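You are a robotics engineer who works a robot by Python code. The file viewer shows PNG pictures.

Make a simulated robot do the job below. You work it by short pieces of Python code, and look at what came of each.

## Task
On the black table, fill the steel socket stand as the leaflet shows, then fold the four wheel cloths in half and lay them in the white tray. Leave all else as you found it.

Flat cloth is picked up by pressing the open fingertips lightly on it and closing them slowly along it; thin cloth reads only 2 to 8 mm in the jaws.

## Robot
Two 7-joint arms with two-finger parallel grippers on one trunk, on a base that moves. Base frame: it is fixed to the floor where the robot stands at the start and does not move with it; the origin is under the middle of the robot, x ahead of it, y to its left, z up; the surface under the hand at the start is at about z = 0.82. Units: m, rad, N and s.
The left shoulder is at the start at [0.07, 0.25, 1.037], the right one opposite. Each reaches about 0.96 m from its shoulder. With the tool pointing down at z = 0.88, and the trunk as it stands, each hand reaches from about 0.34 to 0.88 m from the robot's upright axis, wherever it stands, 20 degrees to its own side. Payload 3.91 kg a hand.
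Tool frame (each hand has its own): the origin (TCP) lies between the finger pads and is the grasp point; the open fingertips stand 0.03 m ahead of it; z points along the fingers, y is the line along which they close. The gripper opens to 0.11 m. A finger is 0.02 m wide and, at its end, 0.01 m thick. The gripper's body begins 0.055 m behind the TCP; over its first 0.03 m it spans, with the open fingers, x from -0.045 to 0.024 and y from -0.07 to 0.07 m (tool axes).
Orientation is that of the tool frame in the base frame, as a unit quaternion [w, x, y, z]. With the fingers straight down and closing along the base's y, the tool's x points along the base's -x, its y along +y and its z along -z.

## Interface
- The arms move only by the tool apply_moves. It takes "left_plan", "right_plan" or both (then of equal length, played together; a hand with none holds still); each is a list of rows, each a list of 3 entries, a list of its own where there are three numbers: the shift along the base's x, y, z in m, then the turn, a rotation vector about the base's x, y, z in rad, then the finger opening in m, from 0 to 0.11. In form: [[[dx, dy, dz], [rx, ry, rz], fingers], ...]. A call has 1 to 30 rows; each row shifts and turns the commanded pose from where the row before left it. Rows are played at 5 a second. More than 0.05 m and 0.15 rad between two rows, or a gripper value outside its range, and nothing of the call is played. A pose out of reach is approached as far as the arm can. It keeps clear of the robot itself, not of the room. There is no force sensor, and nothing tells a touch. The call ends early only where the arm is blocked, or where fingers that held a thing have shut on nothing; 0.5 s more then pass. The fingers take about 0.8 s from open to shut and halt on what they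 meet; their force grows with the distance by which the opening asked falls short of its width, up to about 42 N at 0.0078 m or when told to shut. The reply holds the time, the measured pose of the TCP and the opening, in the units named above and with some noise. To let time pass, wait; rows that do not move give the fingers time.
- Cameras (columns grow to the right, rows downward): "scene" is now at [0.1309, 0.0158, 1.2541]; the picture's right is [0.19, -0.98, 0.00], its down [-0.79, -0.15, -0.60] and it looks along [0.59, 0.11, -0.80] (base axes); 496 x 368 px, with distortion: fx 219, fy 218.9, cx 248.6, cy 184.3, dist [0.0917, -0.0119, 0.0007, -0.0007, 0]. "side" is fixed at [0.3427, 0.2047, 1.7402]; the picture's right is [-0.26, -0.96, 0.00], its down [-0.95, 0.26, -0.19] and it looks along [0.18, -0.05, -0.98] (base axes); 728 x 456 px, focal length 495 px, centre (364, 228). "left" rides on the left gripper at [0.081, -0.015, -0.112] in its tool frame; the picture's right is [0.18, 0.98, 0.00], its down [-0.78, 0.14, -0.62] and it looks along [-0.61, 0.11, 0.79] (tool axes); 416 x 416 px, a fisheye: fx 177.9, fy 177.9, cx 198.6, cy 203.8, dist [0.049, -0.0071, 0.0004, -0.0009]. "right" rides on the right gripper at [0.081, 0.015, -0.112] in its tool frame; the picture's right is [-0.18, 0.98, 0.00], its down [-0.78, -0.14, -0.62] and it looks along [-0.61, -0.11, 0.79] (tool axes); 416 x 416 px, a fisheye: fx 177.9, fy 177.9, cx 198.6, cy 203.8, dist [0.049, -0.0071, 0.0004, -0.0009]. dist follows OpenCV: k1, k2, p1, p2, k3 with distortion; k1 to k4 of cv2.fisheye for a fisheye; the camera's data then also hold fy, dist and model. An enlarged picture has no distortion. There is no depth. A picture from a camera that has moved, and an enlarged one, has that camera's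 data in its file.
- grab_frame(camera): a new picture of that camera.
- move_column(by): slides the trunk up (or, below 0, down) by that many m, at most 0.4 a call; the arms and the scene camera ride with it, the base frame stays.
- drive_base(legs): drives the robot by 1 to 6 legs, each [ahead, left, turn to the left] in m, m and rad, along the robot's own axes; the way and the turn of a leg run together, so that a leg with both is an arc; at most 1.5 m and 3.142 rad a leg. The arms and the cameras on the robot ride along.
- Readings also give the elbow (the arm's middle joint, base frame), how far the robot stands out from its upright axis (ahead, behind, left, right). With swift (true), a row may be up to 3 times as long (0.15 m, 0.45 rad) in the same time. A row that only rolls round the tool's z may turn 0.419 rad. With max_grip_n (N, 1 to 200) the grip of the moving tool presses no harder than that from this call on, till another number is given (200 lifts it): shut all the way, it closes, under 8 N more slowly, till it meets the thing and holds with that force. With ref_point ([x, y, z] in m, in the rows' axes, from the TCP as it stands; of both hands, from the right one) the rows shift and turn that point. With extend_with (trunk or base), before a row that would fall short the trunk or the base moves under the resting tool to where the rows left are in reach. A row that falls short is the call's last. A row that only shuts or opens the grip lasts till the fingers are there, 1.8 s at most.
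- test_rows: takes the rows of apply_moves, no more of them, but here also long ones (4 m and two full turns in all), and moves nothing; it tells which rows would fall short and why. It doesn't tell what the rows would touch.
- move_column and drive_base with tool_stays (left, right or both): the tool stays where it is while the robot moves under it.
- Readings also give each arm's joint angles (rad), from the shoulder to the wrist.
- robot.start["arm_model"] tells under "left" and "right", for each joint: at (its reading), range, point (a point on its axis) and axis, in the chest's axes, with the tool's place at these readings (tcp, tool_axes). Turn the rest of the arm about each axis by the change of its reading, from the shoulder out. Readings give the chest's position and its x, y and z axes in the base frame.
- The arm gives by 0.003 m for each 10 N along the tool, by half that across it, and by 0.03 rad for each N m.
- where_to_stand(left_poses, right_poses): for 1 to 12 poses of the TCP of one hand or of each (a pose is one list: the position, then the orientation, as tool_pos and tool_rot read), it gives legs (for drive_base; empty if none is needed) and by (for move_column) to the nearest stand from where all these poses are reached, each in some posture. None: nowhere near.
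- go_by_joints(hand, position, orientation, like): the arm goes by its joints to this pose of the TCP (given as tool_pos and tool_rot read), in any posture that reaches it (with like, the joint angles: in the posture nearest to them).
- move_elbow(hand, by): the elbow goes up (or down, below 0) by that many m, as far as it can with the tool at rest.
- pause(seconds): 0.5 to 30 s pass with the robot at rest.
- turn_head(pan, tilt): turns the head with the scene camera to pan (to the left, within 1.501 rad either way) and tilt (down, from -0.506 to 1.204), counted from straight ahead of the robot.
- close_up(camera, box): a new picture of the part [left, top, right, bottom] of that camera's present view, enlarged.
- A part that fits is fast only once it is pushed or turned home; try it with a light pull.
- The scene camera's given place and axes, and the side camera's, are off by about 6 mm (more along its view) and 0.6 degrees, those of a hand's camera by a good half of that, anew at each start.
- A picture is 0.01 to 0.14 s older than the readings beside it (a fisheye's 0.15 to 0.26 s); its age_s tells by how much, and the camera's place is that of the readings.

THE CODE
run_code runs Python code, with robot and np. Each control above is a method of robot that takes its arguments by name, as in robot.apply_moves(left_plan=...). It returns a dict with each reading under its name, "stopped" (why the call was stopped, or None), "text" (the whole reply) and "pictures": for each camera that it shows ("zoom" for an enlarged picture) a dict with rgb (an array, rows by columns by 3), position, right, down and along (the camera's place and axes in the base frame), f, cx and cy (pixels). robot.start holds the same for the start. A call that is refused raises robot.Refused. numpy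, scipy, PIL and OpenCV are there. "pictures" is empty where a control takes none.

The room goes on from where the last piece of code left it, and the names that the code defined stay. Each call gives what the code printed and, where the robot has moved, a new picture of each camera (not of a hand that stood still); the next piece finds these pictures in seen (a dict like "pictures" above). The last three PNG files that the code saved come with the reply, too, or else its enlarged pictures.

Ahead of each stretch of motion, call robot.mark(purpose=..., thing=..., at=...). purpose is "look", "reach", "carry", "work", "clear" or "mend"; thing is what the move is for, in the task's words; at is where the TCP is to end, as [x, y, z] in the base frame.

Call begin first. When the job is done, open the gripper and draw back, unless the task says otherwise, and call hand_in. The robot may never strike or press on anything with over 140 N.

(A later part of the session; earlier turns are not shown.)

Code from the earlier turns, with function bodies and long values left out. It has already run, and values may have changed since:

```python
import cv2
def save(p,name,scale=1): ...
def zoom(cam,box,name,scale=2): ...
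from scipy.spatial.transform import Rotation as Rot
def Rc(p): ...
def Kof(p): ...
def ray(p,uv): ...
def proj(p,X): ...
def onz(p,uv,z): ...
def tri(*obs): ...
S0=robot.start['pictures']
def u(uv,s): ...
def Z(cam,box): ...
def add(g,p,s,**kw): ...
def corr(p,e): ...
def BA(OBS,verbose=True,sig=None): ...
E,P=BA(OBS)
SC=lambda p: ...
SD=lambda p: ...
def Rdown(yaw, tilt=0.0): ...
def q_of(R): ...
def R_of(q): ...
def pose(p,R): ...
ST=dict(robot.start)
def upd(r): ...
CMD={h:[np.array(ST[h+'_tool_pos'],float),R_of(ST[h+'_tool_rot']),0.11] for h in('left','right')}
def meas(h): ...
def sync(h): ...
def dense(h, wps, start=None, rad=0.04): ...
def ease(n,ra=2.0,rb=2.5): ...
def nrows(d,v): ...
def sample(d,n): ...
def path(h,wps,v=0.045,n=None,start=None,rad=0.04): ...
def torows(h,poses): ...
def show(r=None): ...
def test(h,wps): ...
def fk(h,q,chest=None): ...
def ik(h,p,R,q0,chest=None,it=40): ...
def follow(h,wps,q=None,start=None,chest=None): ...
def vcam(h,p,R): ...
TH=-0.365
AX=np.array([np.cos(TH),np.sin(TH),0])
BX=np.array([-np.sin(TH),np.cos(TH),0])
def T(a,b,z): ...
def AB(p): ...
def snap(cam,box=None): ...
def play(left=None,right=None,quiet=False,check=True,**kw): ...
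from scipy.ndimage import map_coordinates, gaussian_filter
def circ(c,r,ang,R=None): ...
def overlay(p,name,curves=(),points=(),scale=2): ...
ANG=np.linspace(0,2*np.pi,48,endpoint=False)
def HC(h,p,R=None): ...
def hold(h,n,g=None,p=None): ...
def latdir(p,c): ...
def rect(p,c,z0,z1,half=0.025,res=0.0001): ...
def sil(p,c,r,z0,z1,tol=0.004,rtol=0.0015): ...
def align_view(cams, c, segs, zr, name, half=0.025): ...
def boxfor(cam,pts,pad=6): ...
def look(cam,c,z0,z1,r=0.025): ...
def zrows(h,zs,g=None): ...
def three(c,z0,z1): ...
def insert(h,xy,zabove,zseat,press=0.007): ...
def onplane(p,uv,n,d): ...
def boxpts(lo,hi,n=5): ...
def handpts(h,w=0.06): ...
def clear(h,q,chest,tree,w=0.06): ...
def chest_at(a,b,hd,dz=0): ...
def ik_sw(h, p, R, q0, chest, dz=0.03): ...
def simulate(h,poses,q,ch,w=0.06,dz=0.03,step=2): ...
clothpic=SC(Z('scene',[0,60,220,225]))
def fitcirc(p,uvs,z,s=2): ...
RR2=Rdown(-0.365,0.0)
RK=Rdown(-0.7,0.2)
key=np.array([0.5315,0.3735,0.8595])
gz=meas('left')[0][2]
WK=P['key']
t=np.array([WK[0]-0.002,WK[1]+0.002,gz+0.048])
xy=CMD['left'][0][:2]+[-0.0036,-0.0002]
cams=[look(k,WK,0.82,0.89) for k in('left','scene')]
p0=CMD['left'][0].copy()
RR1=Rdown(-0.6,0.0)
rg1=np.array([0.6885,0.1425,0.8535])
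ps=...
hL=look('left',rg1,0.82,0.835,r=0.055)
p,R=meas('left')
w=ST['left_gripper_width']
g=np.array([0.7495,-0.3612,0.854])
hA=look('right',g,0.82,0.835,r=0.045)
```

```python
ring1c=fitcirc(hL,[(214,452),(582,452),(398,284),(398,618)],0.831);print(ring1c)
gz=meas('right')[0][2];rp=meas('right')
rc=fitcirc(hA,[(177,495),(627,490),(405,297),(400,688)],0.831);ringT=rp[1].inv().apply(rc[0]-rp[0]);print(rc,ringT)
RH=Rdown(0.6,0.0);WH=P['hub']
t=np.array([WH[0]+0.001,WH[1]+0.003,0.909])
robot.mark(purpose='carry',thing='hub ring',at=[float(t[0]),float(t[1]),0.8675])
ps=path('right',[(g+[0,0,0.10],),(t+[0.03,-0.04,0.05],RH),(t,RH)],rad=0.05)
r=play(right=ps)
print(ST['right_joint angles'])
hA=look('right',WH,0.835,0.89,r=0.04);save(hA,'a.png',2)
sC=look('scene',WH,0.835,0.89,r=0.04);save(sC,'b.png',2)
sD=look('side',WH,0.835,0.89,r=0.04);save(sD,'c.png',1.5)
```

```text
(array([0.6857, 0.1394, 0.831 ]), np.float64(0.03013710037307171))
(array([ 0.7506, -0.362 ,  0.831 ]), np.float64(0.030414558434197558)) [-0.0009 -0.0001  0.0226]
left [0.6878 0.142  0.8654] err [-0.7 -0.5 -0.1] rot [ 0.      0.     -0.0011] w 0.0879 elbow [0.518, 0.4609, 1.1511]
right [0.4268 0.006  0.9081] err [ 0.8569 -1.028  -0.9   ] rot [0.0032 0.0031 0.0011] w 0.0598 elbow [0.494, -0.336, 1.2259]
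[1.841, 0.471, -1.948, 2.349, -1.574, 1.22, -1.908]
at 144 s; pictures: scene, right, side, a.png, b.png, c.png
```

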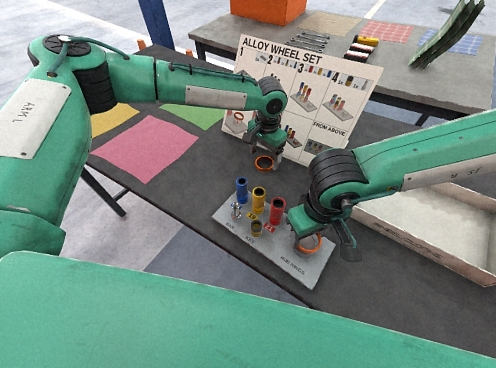

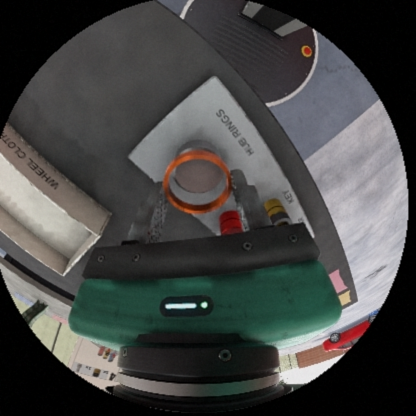

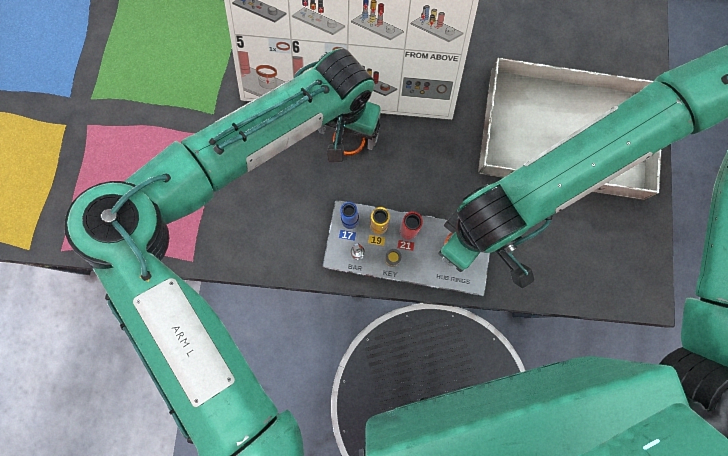

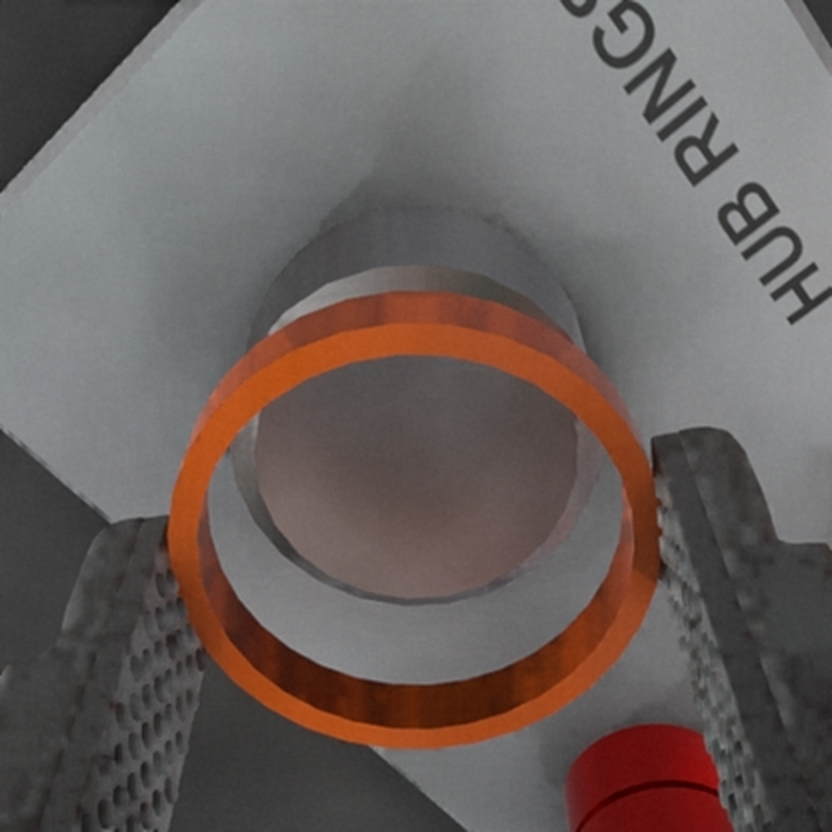

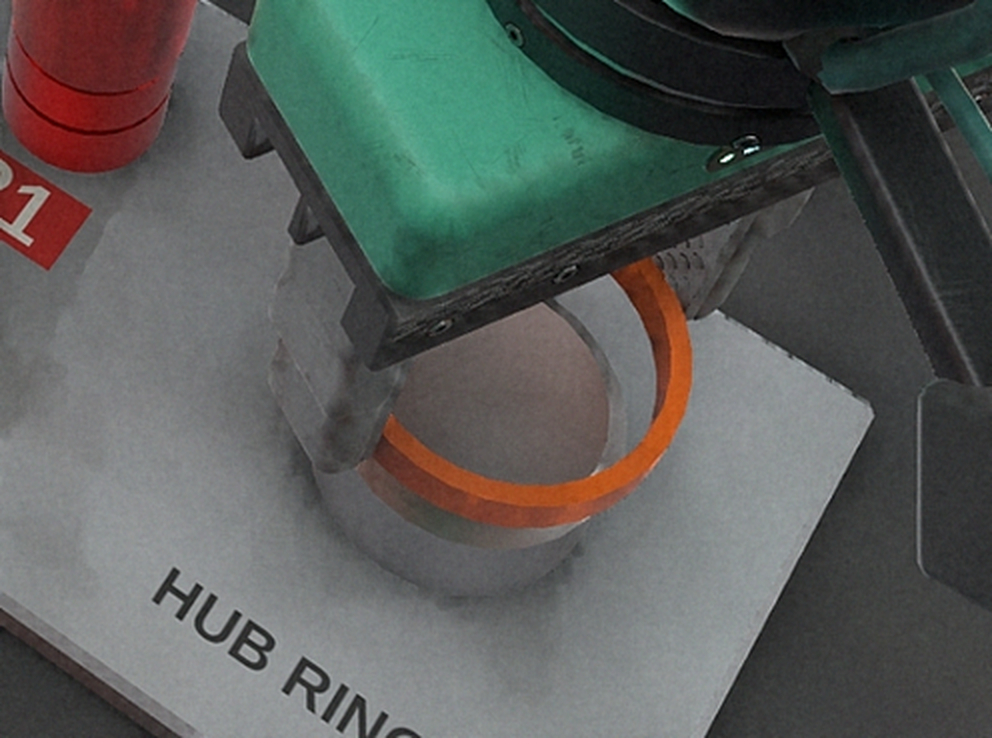

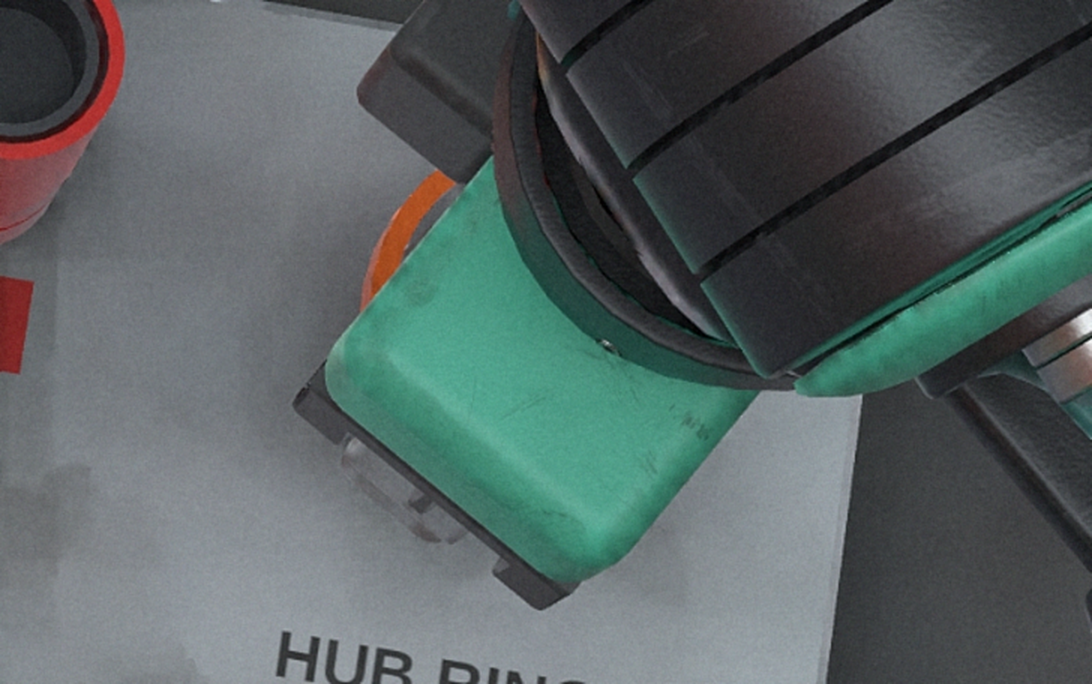

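```python
zr_=meas('right')[0][2]-ringT[2]
a1=fitcirc(hA,[(167,533),(660,528),(420,322),(412,749)],zr_)
a2_=fitcirc(hA,[(256,455),(578,445),(418,598),(300,556),(540,548)],0.8634)
a3=fitcirc(hA,[(231,455),(602,445),(420,265),(418,605),(300,304),(530,298)],0.860)
print(a1,a2_,a3,(a1[0]-a2_[0])*1000,(a1[0]-a3[0])*1000)
b1=fitcirc(sC,[(692,370),(540,506),(400,447),(657,265),(650,470)],zr_)
b2=fitcirc(sC,[(626,420),(490,549),(400,520),(575,308),(585,520)],0.860)
print(b1,b2,(b1[0]-b2[0])*1000)
overlay(hA,'a.png',[circ(a1[0],a1[1],ANG),circ(a3[0],a3[1],ANG),circ(a3[0]*[1,1,0]+[0,0,0.835],a3[1],ANG)])
```

```text
(array([0.427 , 0.006 , 0.8855]), np.float64(0.03037149429690675)) (array([0.4255, 0.0056, 0.8634]), np.float64(0.02199356161736705)) (array([0.425 , 0.0054, 0.86  ]), np.float64(0.02578000990142324)) [ 1.5741  0.3459 22.1004] [ 2.0356  0.527  25.5004]
(array([0.4275, 0.0031, 0.8855]), np.float64(0.029795079123858235)) (array([0.4265, 0.0055, 0.86  ]), np.float64(0.027270508269392656)) [ 1.0026 -2.339  25.5004]
at 144 s; pictures: a.png
```

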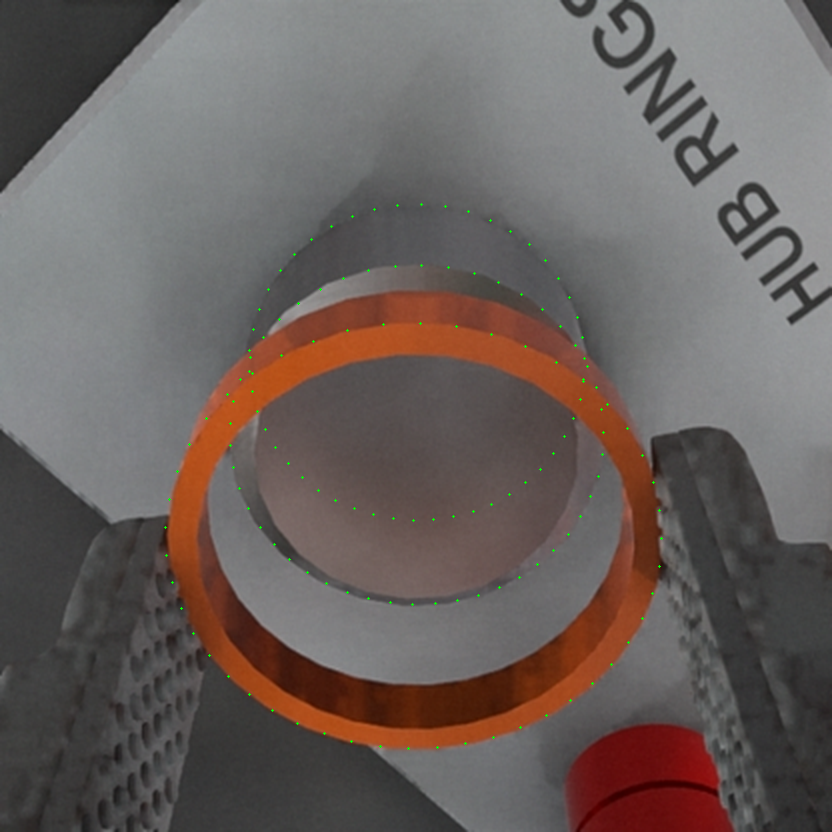

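```python
xy=CMD['right'][0][:2]+[-0.0017,-0.0002]
r=play(right=[(np.array([xy[0],xy[1],z]),RH,0.0) for z in(0.905,0.899,0.894,0.889,0.885)],check=False)
if abs(meas('right')[0][2]-0.8845)<0.002:
    robot.mark(purpose='work',thing='hub ring',at=[float(xy[0]),float(xy[1]),0.8675])
    r=play(right=zrows('right',[0.879,0.873,0.869,0.866,0.8645,0.8645]),check=False)
hA=look('right',WH,0.835,0.87,r=0.04);save(hA,'a.png',2)
sC=look('scene',WH,0.835,0.87,r=0.04);save(sC,'b.png',2)
```

```text
left [0.6878 0.142  0.8652] err [-0.7 -0.5 -0.3] rot [ 0.      0.     -0.0011] w 0.0879 elbow [0.518, 0.4609, 1.1511]
right [0.4248 0.006  0.8839] err [ 0.5569 -0.828  -1.1   ] rot [0.0032 0.0031 0.0011] w 0.0598 elbow [0.4999, -0.3311, 1.2088]
left [0.6875 0.1421 0.8654] err [-1.  -0.4 -0.1] rot [ 0.      0.     -0.0011] w 0.0879 elbow [0.518, 0.4609, 1.1511]
right [0.425  0.0063 0.8669] err [ 0.7569 -0.528   2.4   ] rot [0.0032 0.0031 0.0011] w 0.0598 elbow [0.5028, -0.327, 1.2001]
at 147 s; pictures: scene, right, side, a.png, b.png
```

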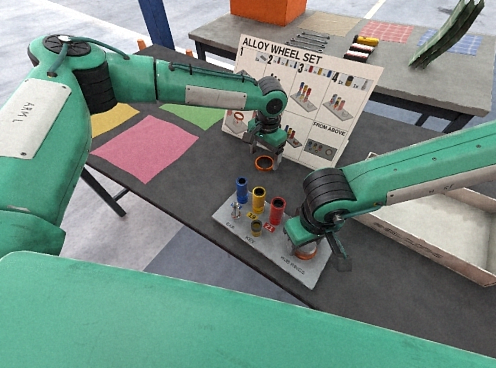

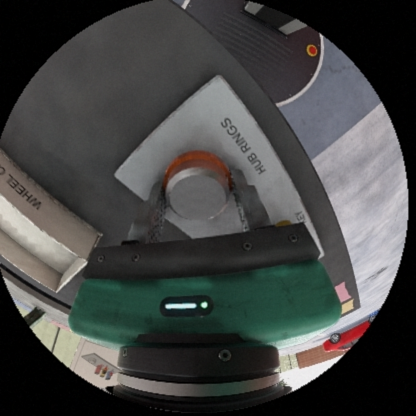

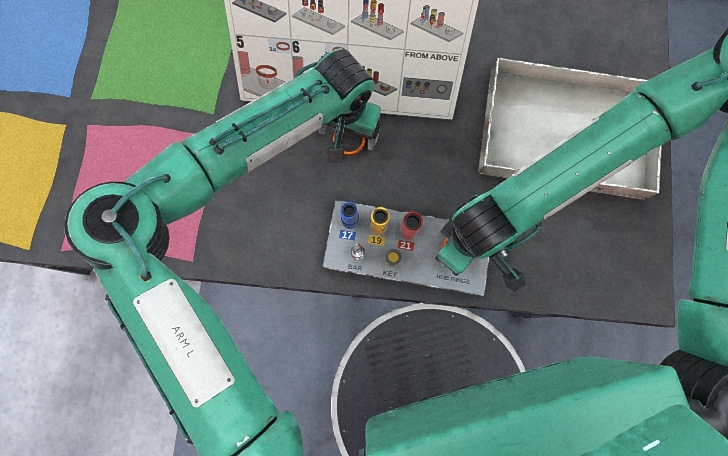

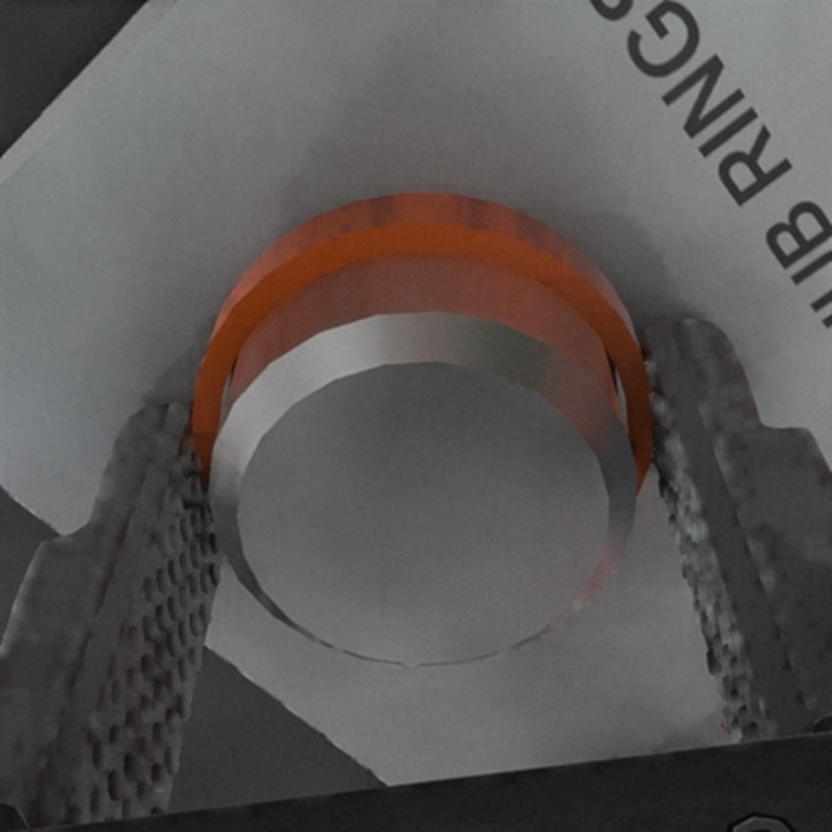

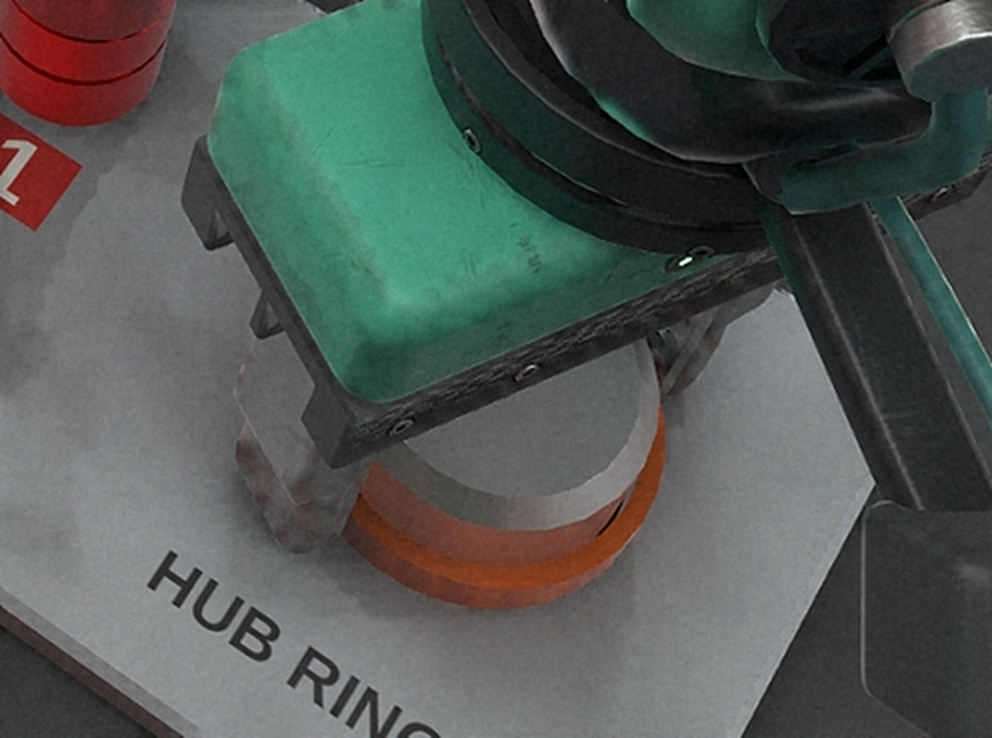

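```python
robot.mark(purpose='clear',thing='hub ring',at=[0.49,-0.22,1.0])
r=play(right=zrows('right',[0.8675,0.8675],g=0.076),check=False,quiet=True)
p0=CMD['right'][0].copy()
r=play(right=path('right',[(p0+[0,0,0.075],),((0.49,-0.22,1.0),Rdown(-np.pi/2,0),0.06)],rad=0.03))
print(ST['right_joint angles'])
g=np.array([0.6862,0.1402,0.8535])
robot.mark(purpose='reach',thing='hub ring',at=list(g))
r=play(left=[(g+[0,0,0.005],RR1,0.082),(g,RR1,0.074),(g,RR1,0.066)],check=False,max_grip_n=20)
if abs(meas('left')[0][2]-0.853)<0.002:
    r=play(left=[(g,RR1,0.0)],check=False)
hL=look('left',g,0.82,0.835,r=0.045);save(hL,'a.png',2)
```

```text
left [0.6878 0.1412 0.8655] err [-0.7 -1.3  0. ] rot [ 0.0019 -0.0006 -0.0011] w 0.0879 elbow [0.518, 0.4601, 1.1509]
right [ 0.4905 -0.2212  0.9991] err [ 0.5 -1.2 -0.9] rot [0.0057 0.0028 0.0028] w 0.0607 elbow [0.288, -0.532, 1.225]
[2.175, 1.168, -2.075, 2.292, -1.36, 1.464, -0.52]
left [0.6851 0.1389 0.8537] err [-1.1 -1.3  0.2] rot [ 0.0071 -0.0043 -0.0011] w 0.0679 elbow [0.519, 0.4581, 1.145]
right [ 0.4904 -0.2212  0.999 ] err [ 0.4 -1.2 -1. ] rot [0.0057 0.0028 0.0028] w 0.0607 elbow [0.288, -0.532, 1.225]
left [0.6852 0.1388 0.8536] err [-1.  -1.4  0.1] rot [ 0.0013 -0.0025 -0.0011] w 0.0596 elbow [0.5191, 0.458, 1.1442]
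right [ 0.4904 -0.2212  0.999 ] err [ 0.4 -1.2 -1. ] rot [0.0057 0.0028 0.0028] w 0.0607 elbow [0.288, -0.532, 1.225]
at 154 s; pictures: scene, right, left, side, a.png
```

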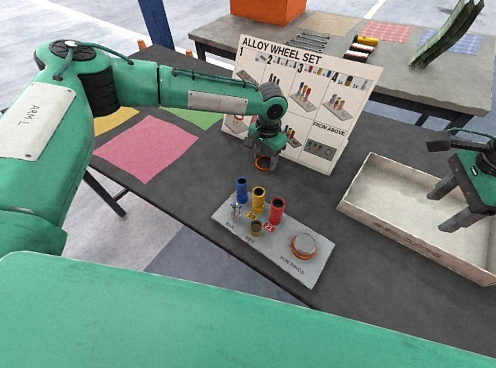

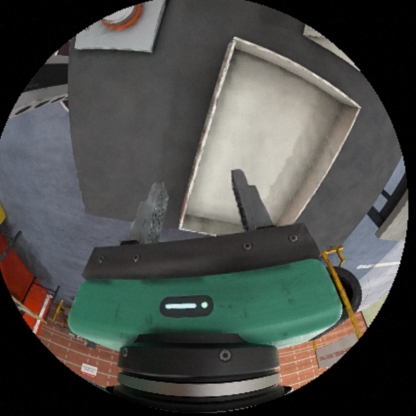

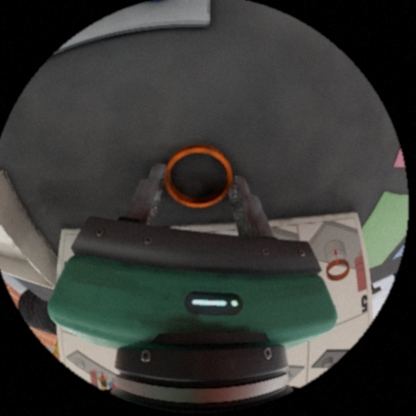

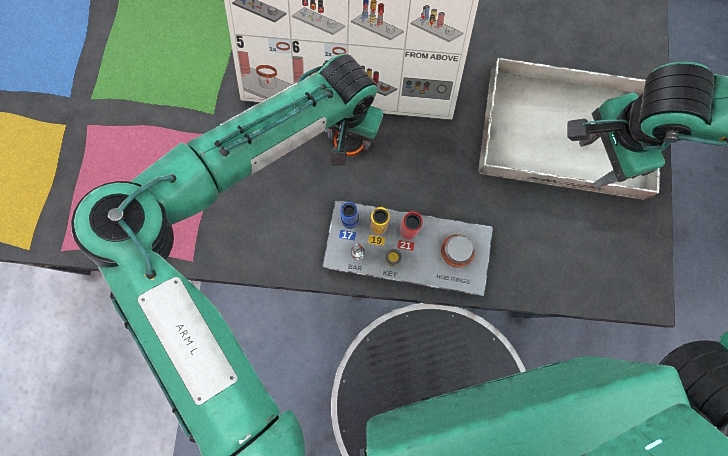

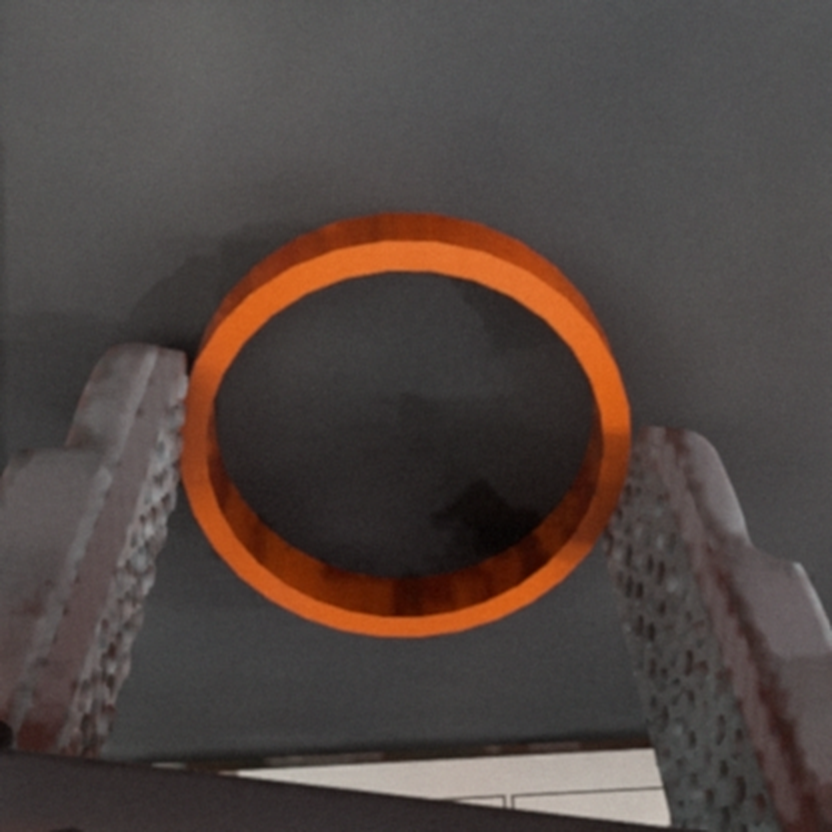

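```python
gz=meas('left')[0][2];rp=meas('left')
rc=fitcirc(hL,[(182,440),(632,440),(405,239),(405,638)],0.831);ringT=rp[1].inv().apply(rc[0]-rp[0]);print(rc,ringT)
RH=Rdown(-1.2,0.0)
t=np.array([WH[0]-0.004,WH[1]+0.002,0.908])
robot.mark(purpose='carry',thing='hub ring',at=[float(t[0]),float(t[1]),0.8775])
ps=path('left',[(g+[-0.01,0,0.125],),(t+[0.01,0.0,0.075],RH),(t,RH)],rad=0.04)
r=play(left=ps)
print(ST['left_joint angles'])
hL=look('left',WH,0.835,0.89,r=0.04);save(hL,'a.png',2)
hA=look('right',WH,0.835,0.89,r=0.04);sC=look('scene',WH,0.835,0.89,r=0.04)
o=align_view([hL,sC,hA],WH,[(0.0258,0.848,0.857,0.006),(0.0303,0.877,0.884,0.006)],(0.80,0.91),'b.png',half=0.04)
```

```text
(array([0.6853, 0.1385, 0.831 ]), np.float64(0.030243682509116028)) [-0.0002 -0.0003  0.0226]
left [0.4202 0.0042 0.9077] err [-0.7431 -1.828  -0.3   ] rot [0.0011 0.0017 0.0035] w 0.0593 elbow [0.537, 0.3451, 1.1891]
right [ 0.4903 -0.2206  1.    ] err [ 0.3 -0.6  0. ] rot [0.0057 0.0028 0.0028] w 0.0607 elbow [0.2892, -0.531, 1.227]
[1.716, 0.089, -1.787, 2.073, 1.599, -1.325, 0.768]
n [-0.8222 -0.5692] offsets/radii mm [[5.95, 27.25], [4.55, 31.25]]
n [-0.3585 -0.9335] offsets/radii mm [[2.4, 24.5], [1.6, 30.3]]
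n [0.8686 0.4955] offsets/radii mm [[-7.5, 25.8], [-7.5, 30.3]]
at 157 s; pictures: scene, left, side, a.png
```

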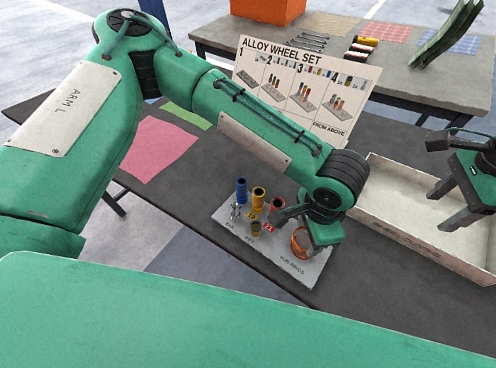

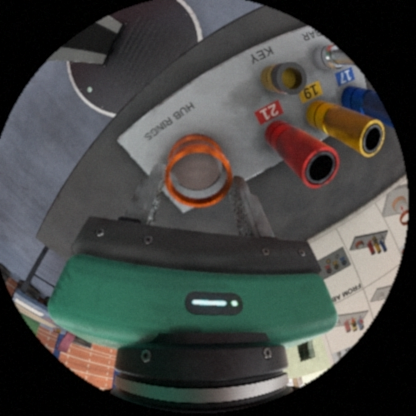

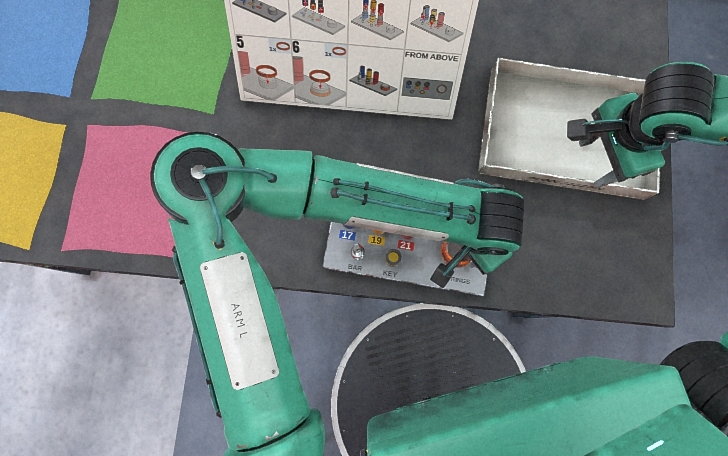

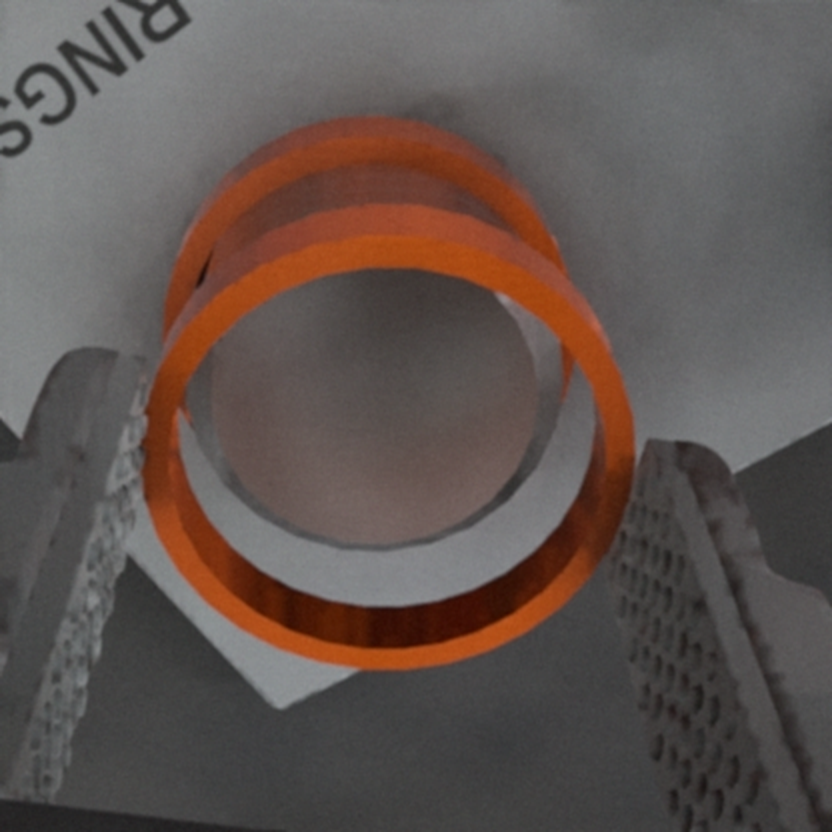

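```python
zr_=meas('left')[0][2]-ringT[2]
a1=fitcirc(hL,[(144,455),(635,455),(390,234),(390,671)],zr_)
a2_=fitcirc(hL,[(211,385),(537,385),(378,543),(250,488),(500,485)],0.8634)
a3=fitcirc(hL,[(186,395),(562,385),(378,550),(225,480),(525,480)],0.860)
off=a1[0]-(a2_[0]+a3[0])/2;print(a1,a2_,a3,off*1000)
assert np.linalg.norm(off[:2])<0.005
xy=CMD['left'][0][:2]-off[:2]
r=play(left=[(np.array([xy[0],xy[1],z]),RH,0.0) for z in(0.904,0.899,0.894,0.889,0.886)],check=False)
if abs(meas('left')[0][2]-0.886)<0.002:
    robot.mark(purpose='work',thing='hub ring',at=[float(xy[0]),float(xy[1]),0.8775])
    r=play(left=zrows('left',[0.881,0.877,0.8745,0.8745]),check=False)
hL=look('left',WH,0.835,0.87,r=0.04);save(hL,'a.png',2)
hA=look('right',WH,0.835,0.87,r=0.04);save(hA,'b.png',2)
```

```text
(array([0.4199, 0.0041, 0.8851]), np.float64(0.030036491722174825)) (array([0.4189, 0.0019, 0.8634]), np.float64(0.022082652737182296)) (array([0.4188, 0.002 , 0.86  ]), np.float64(0.0258888155528514)) [ 1.0977  2.2059 23.4003]
left [0.4197 0.0022 0.8862] err [-0.1453 -1.6221  0.2   ] rot [0.0011 0.0017 0.0035] w 0.0593 elbow [0.5379, 0.338, 1.1799]
right [ 0.4903 -0.2205  1.    ] err [ 0.3 -0.5  0. ] rot [0.0057 0.0028 0.0028] w 0.0607 elbow [0.289, -0.5311, 1.226]
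left [0.4192 0.0023 0.8788] err [-0.6453 -1.5221  4.3   ] rot [0.     0.     0.0018] w 0.0593 elbow [0.539, 0.3379, 1.1751]
right [ 0.4899 -0.2204  1.    ] err [-0.1 -0.4  0. ] rot [0.0057 0.0028 0.0028] w 0.0607 elbow [0.289, -0.5311, 1.226]
at 160 s; pictures: scene, left, side, a.png, b.png
```

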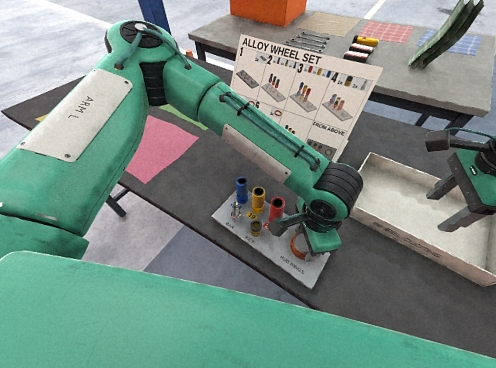

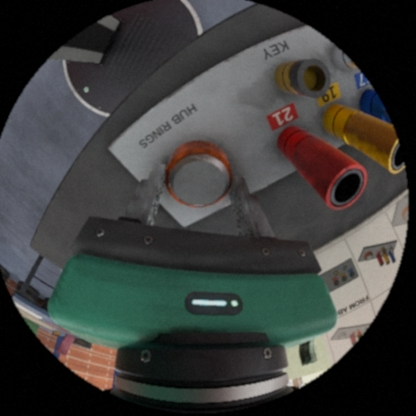

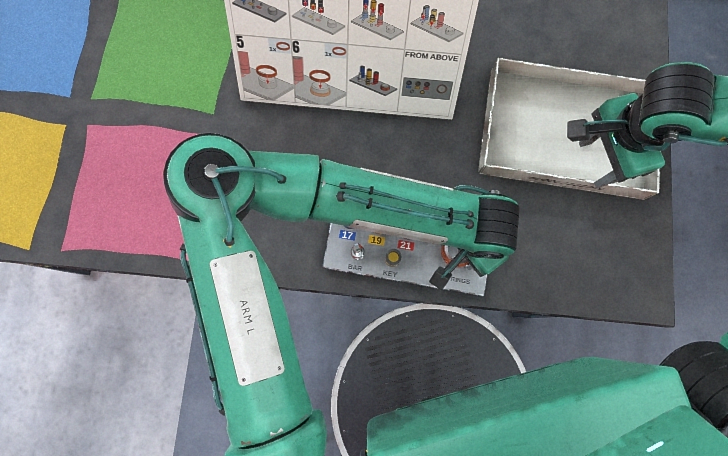

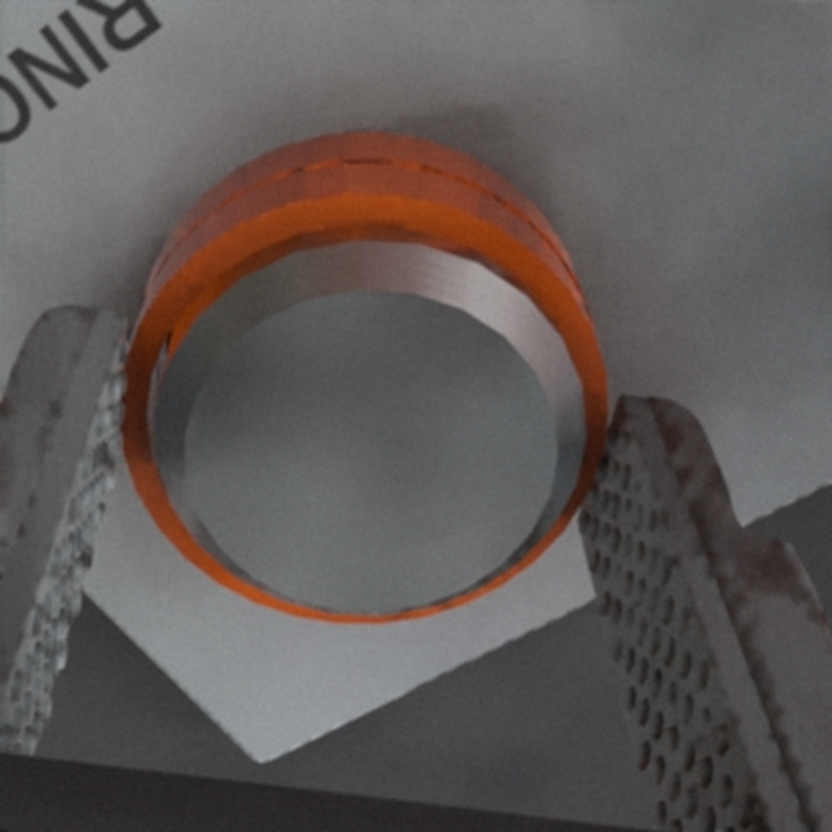

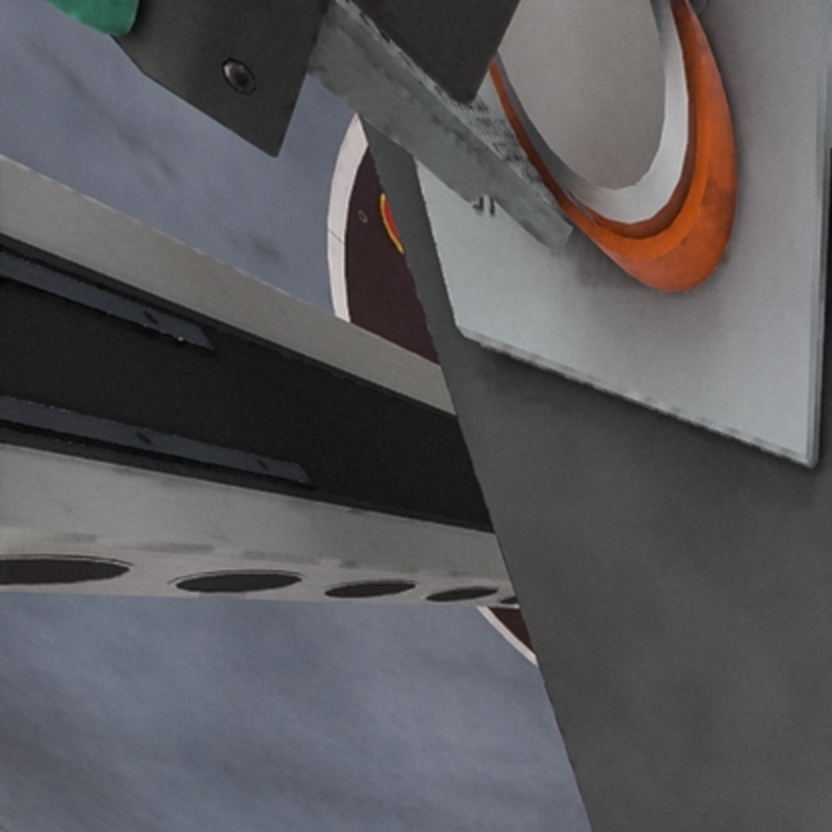

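```python
robot.mark(purpose='clear',thing='hub ring',at=[0.445,0.262,1.0])
r=play(left=zrows('left',[0.8785,0.8785],g=0.076),check=False,quiet=True)
p0=CMD['left'][0].copy()
RC0=Rdown(-np.pi/2,0)
pl=path('left',[(p0+[0,0,0.125],),((0.445,0.262,1.005),RC0,0.06)],rad=0.04)
pr=hold('right',4)+path('right',[((0.445,0.062,1.005),RC0,0.06)],n=len(pl)-3)
r=play(left=pl,right=pr)
print(ST['left_joint angles'],ST['right_joint angles'])
```

```text
left [0.4448 0.2605 1.0052] err [-0.2 -1.5  0.2] rot [-0.0042 -0.0014 -0.    ] w 0.0591 elbow [0.3969, 0.628, 1.2049]
right [0.4455 0.0607 1.0041] err [ 0.5 -1.3 -0.9] rot [ 0.0014 -0.0014  0.0028] w 0.0607 elbow [0.4752, -0.2869, 1.321]
[1.843, 0.894, -1.644, 2.409, 1.784, -1.534, -0.065] [2.094, 0.344, -1.871, 2.204, -1.223, 1.206, 0.148]
at 164 s; pictures: scene, right, left, side
```

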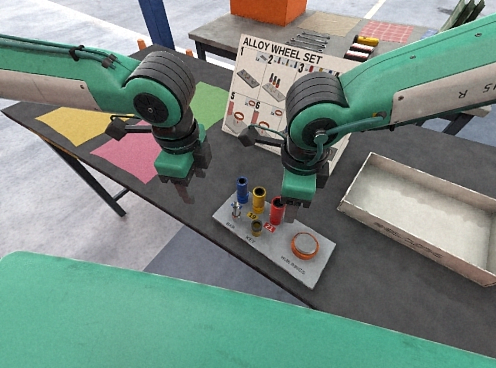

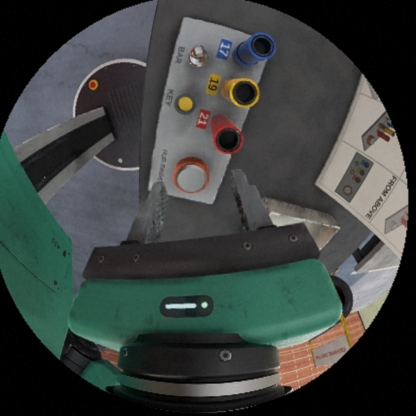

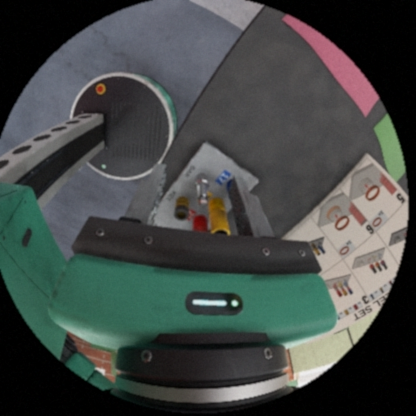

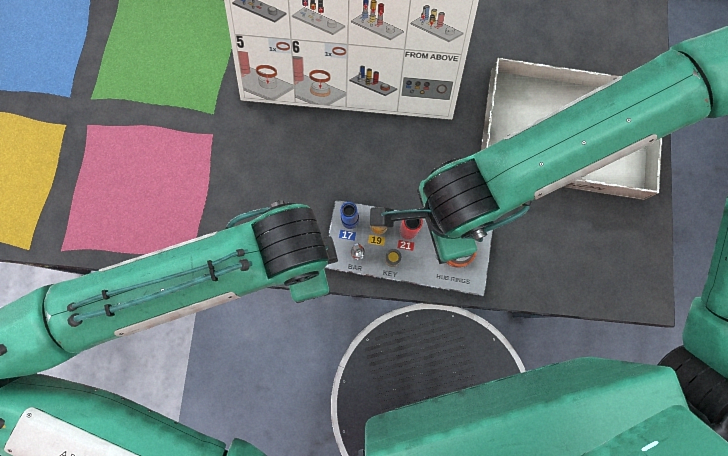

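```python
zoom('scene',[205,165,340,290],'a.png',2)
zp=SD(zoom('side',[0,0,260,275],'b.png',1.5))
tr=SD(Z('side',[460,30,728,230]))
for n,q in dict(yelNL=(53,369),yelFL=(354,214),yelFR=(526,319),yelNR=(218,510),blueNL=(388,192),blueFL=(593,75),blueFR=(775,139),blueNR=(578,278),greenNL=(613,296),greenFL=(821,157),greenNR=(833,412),pinkNL=(273,543),pinkFL=(565,334),pinkFR=(801,451),pinkNR=(522,711)).items():
    print(n,AB(onz(clothpic,u(q,2),0.822))[:2],AB(P[n])[:2] if n in P else '')
print([AB(P[k]) for k in('trayNL','trayFL','trayFR','trayNR')])
```

```text
yelNL [0.3341 1.199 ] 
yelFL [0.5861 1.1857] 
yelFR [0.5725 0.9346] 
yelNR [0.3218 0.9498] [0.3226 0.949 ]
blueNL [0.6241 1.1904] 
blueFL [0.8739 1.1973] 
blueFR [0.8843 0.9486] 
blueNR [0.6318 0.9407] [0.632  0.9382]
greenNL [0.6312 0.897 ] [0.6313 0.8956]
greenFL [0.8843 0.8891] 
greenNR [0.625  0.6507] [0.6239 0.6486]
pinkNL [0.3253 0.8899] [0.326  0.8887]
pinkFL [0.577  0.8927] [0.5768 0.8911]
pinkFR [0.5817 0.644 ] [0.5817 0.6439]
pinkNR [0.3305 0.6418] [0.3308 0.6412]
[array([0.5543, 0.1218, 0.8685]), array([0.7707, 0.1071, 0.8685]), array([ 0.7541, -0.2088,  0.8683]), array([ 0.5337, -0.194 ,  0.8685])]
at 164 s; pictures: a.png, b.png
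```

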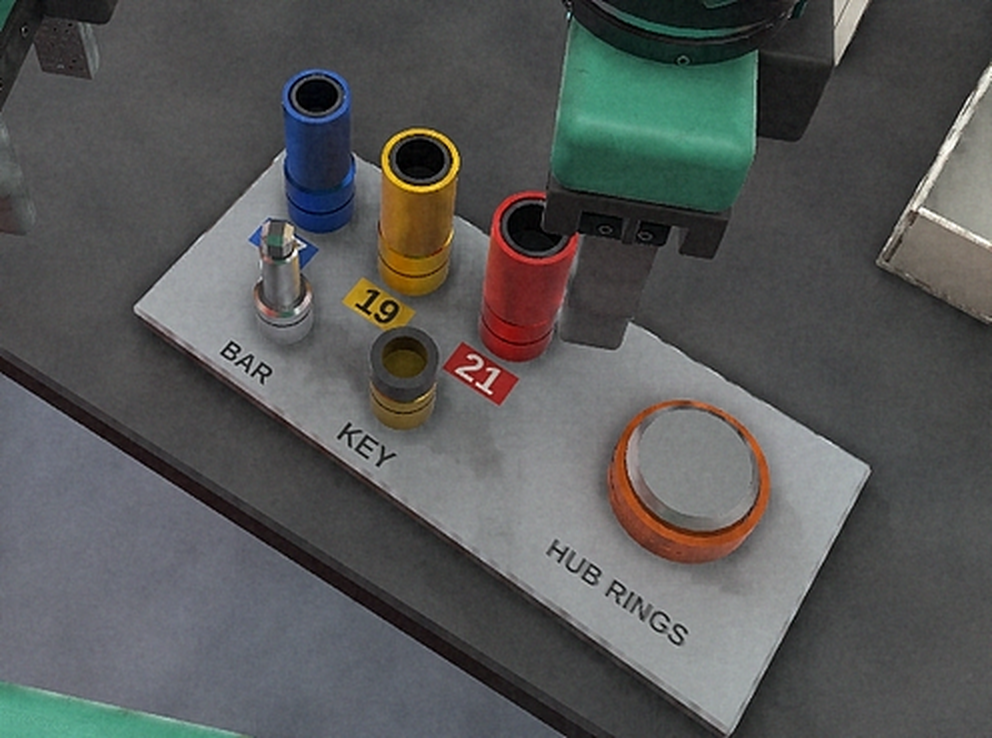

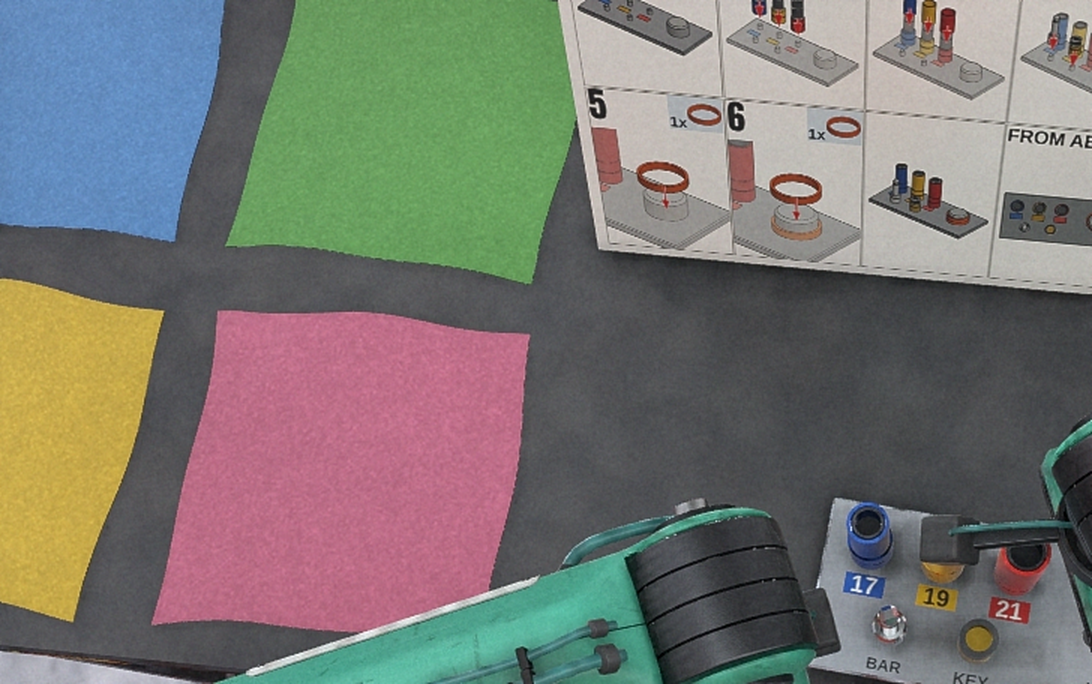

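```python
def topview(p,a0,a1,b0,b1,z=0.822,res=0.0005):
    aa=np.arange(a1,a0,-res);bb=np.arange(b1,b0,-res)
    X=aa[:,None,None]*AX+bb[None,:,None]*BX+np.array([0,0,z])
    uv=proj(p,X.reshape(-1,3))-0.5;im=np.asarray(p['rgb'],float)
    return np.stack([map_coordinates(im[...,k],[uv[:,1],uv[:,0]],order=1).reshape(len(aa),len(bb)) for k in range(3)],-1).astype(np.uint8),aa,bb
HUE={'pink':(160,178),'yellow':(17,32),'green':(40,70),'blue':(100,115)}
def cmask(im,name):
    h=cv2.cvtColor(im,cv2.COLOR_RGB2HSV);lo,hi=HUE[name]
    m=((h[...,0]>=lo)&(h[...,0]<=hi)&(h[...,1]>55)&(h[...,2]>95)).astype(np.uint8)
    m=cv2.morphologyEx(m,cv2.MORPH_OPEN,np.ones((3,3)));n,l,st,_=cv2.connectedComponentsWithStats(m)
    return l==1+st[1:,4].argmax()
def midline(p,name,box):
    im,aa,bb=topview(p,*box);m=cmask(im,name);ac=aa[np.where(m)[0]].mean()
    row=m[np.abs(aa-ac).argmin()];bl,br=bb[row].max(),bb[row].min()
    for b_ in(br+0.015,br+0.028,br+0.04,(bl+br)/2,bl-0.04,bl-0.028,bl-0.015):
        col=aa[m[:,np.abs(bb-b_).argmin()]];print(name,'b %.4f near %.4f far %.4f mid %.4f'%(b_,col.min(),col.max(),(col.min()+col.max())/2))
    print('edges',br,bl);return im
s0=SD(S0['side'])
midline(clothpic,'pink',(0.29,0.61,0.6,0.93));midline(clothpic,'yellow',(0.29,0.61,0.9,1.23))
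def drive_to(a_,b_,hd=TH,**kw):
    x,y,h0=ST['robot x, y, heading'];d=Rot.from_euler('z',-h0).apply(T(a_,b_,0)-[x,y,0])[:2];th=hd-h0
    if abs(th)>1e-3: d=np.linalg.solve(np.array([[np.sin(th),-(1-np.cos(th))],[1-np.cos(th),np.sin(th)]])/th,d)
    r=upd(robot.drive_base(legs=[[float(d[0]),float(d[1]),float(th)]],**kw))
    x,y,h1=r['robot x, y, heading'];print('stopped',r['stopped'],'base',AB(np.array([x,y,0]))[:2],h1-TH,'clock',r['clock'])
    sync('left');sync('right');return r
robot.mark(purpose='reach',thing='pink wheel cloth',at=list(T(0.457,0.866,0.851)))
r=drive_to(0.06,0.70)
for h in('left','right'): print(h,AB(meas(h)[0]))
```

```text
pink b 0.6510 near 0.3305 far 0.5825 mid 0.4565
pink b 0.6640 near 0.3320 far 0.5820 mid 0.4570
pink b 0.6760 near 0.3335 far 0.5810 mid 0.4573
pink b 0.7630 near 0.3335 far 0.5880 mid 0.4608
pink b 0.8500 near 0.3320 far 0.5800 mid 0.4560
pink b 0.8620 near 0.3300 far 0.5795 mid 0.4548
pink b 0.8750 near 0.3280 far 0.5795 mid 0.4538
edges 0.6360000000000324 0.8900000000000045
yellow b 0.9490 near 0.3305 far 0.5735 mid 0.4520
yellow b 0.9620 near 0.3230 far 0.5740 mid 0.4485
yellow b 0.9740 near 0.3255 far 0.5745 mid 0.4500
yellow b 1.0625 near 0.3325 far 0.5875 mid 0.4600
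yellow b 1.1510 near 0.3390 far 0.5855 mid 0.4623
yellow b 1.1630 near 0.3375 far 0.5860 mid 0.4618
yellow b 1.1760 near 0.3360 far 0.5860 mid 0.4610
edges 0.9340000000000326 1.1910000000000043
stopped None base [0.0586 0.7083] 0.0050000000000000044 clock 167.8
left [0.4351 0.8927 1.0049]
right [0.4362 0.6929 1.0045]
at 168 s; pictures: scene, right, left, side
```

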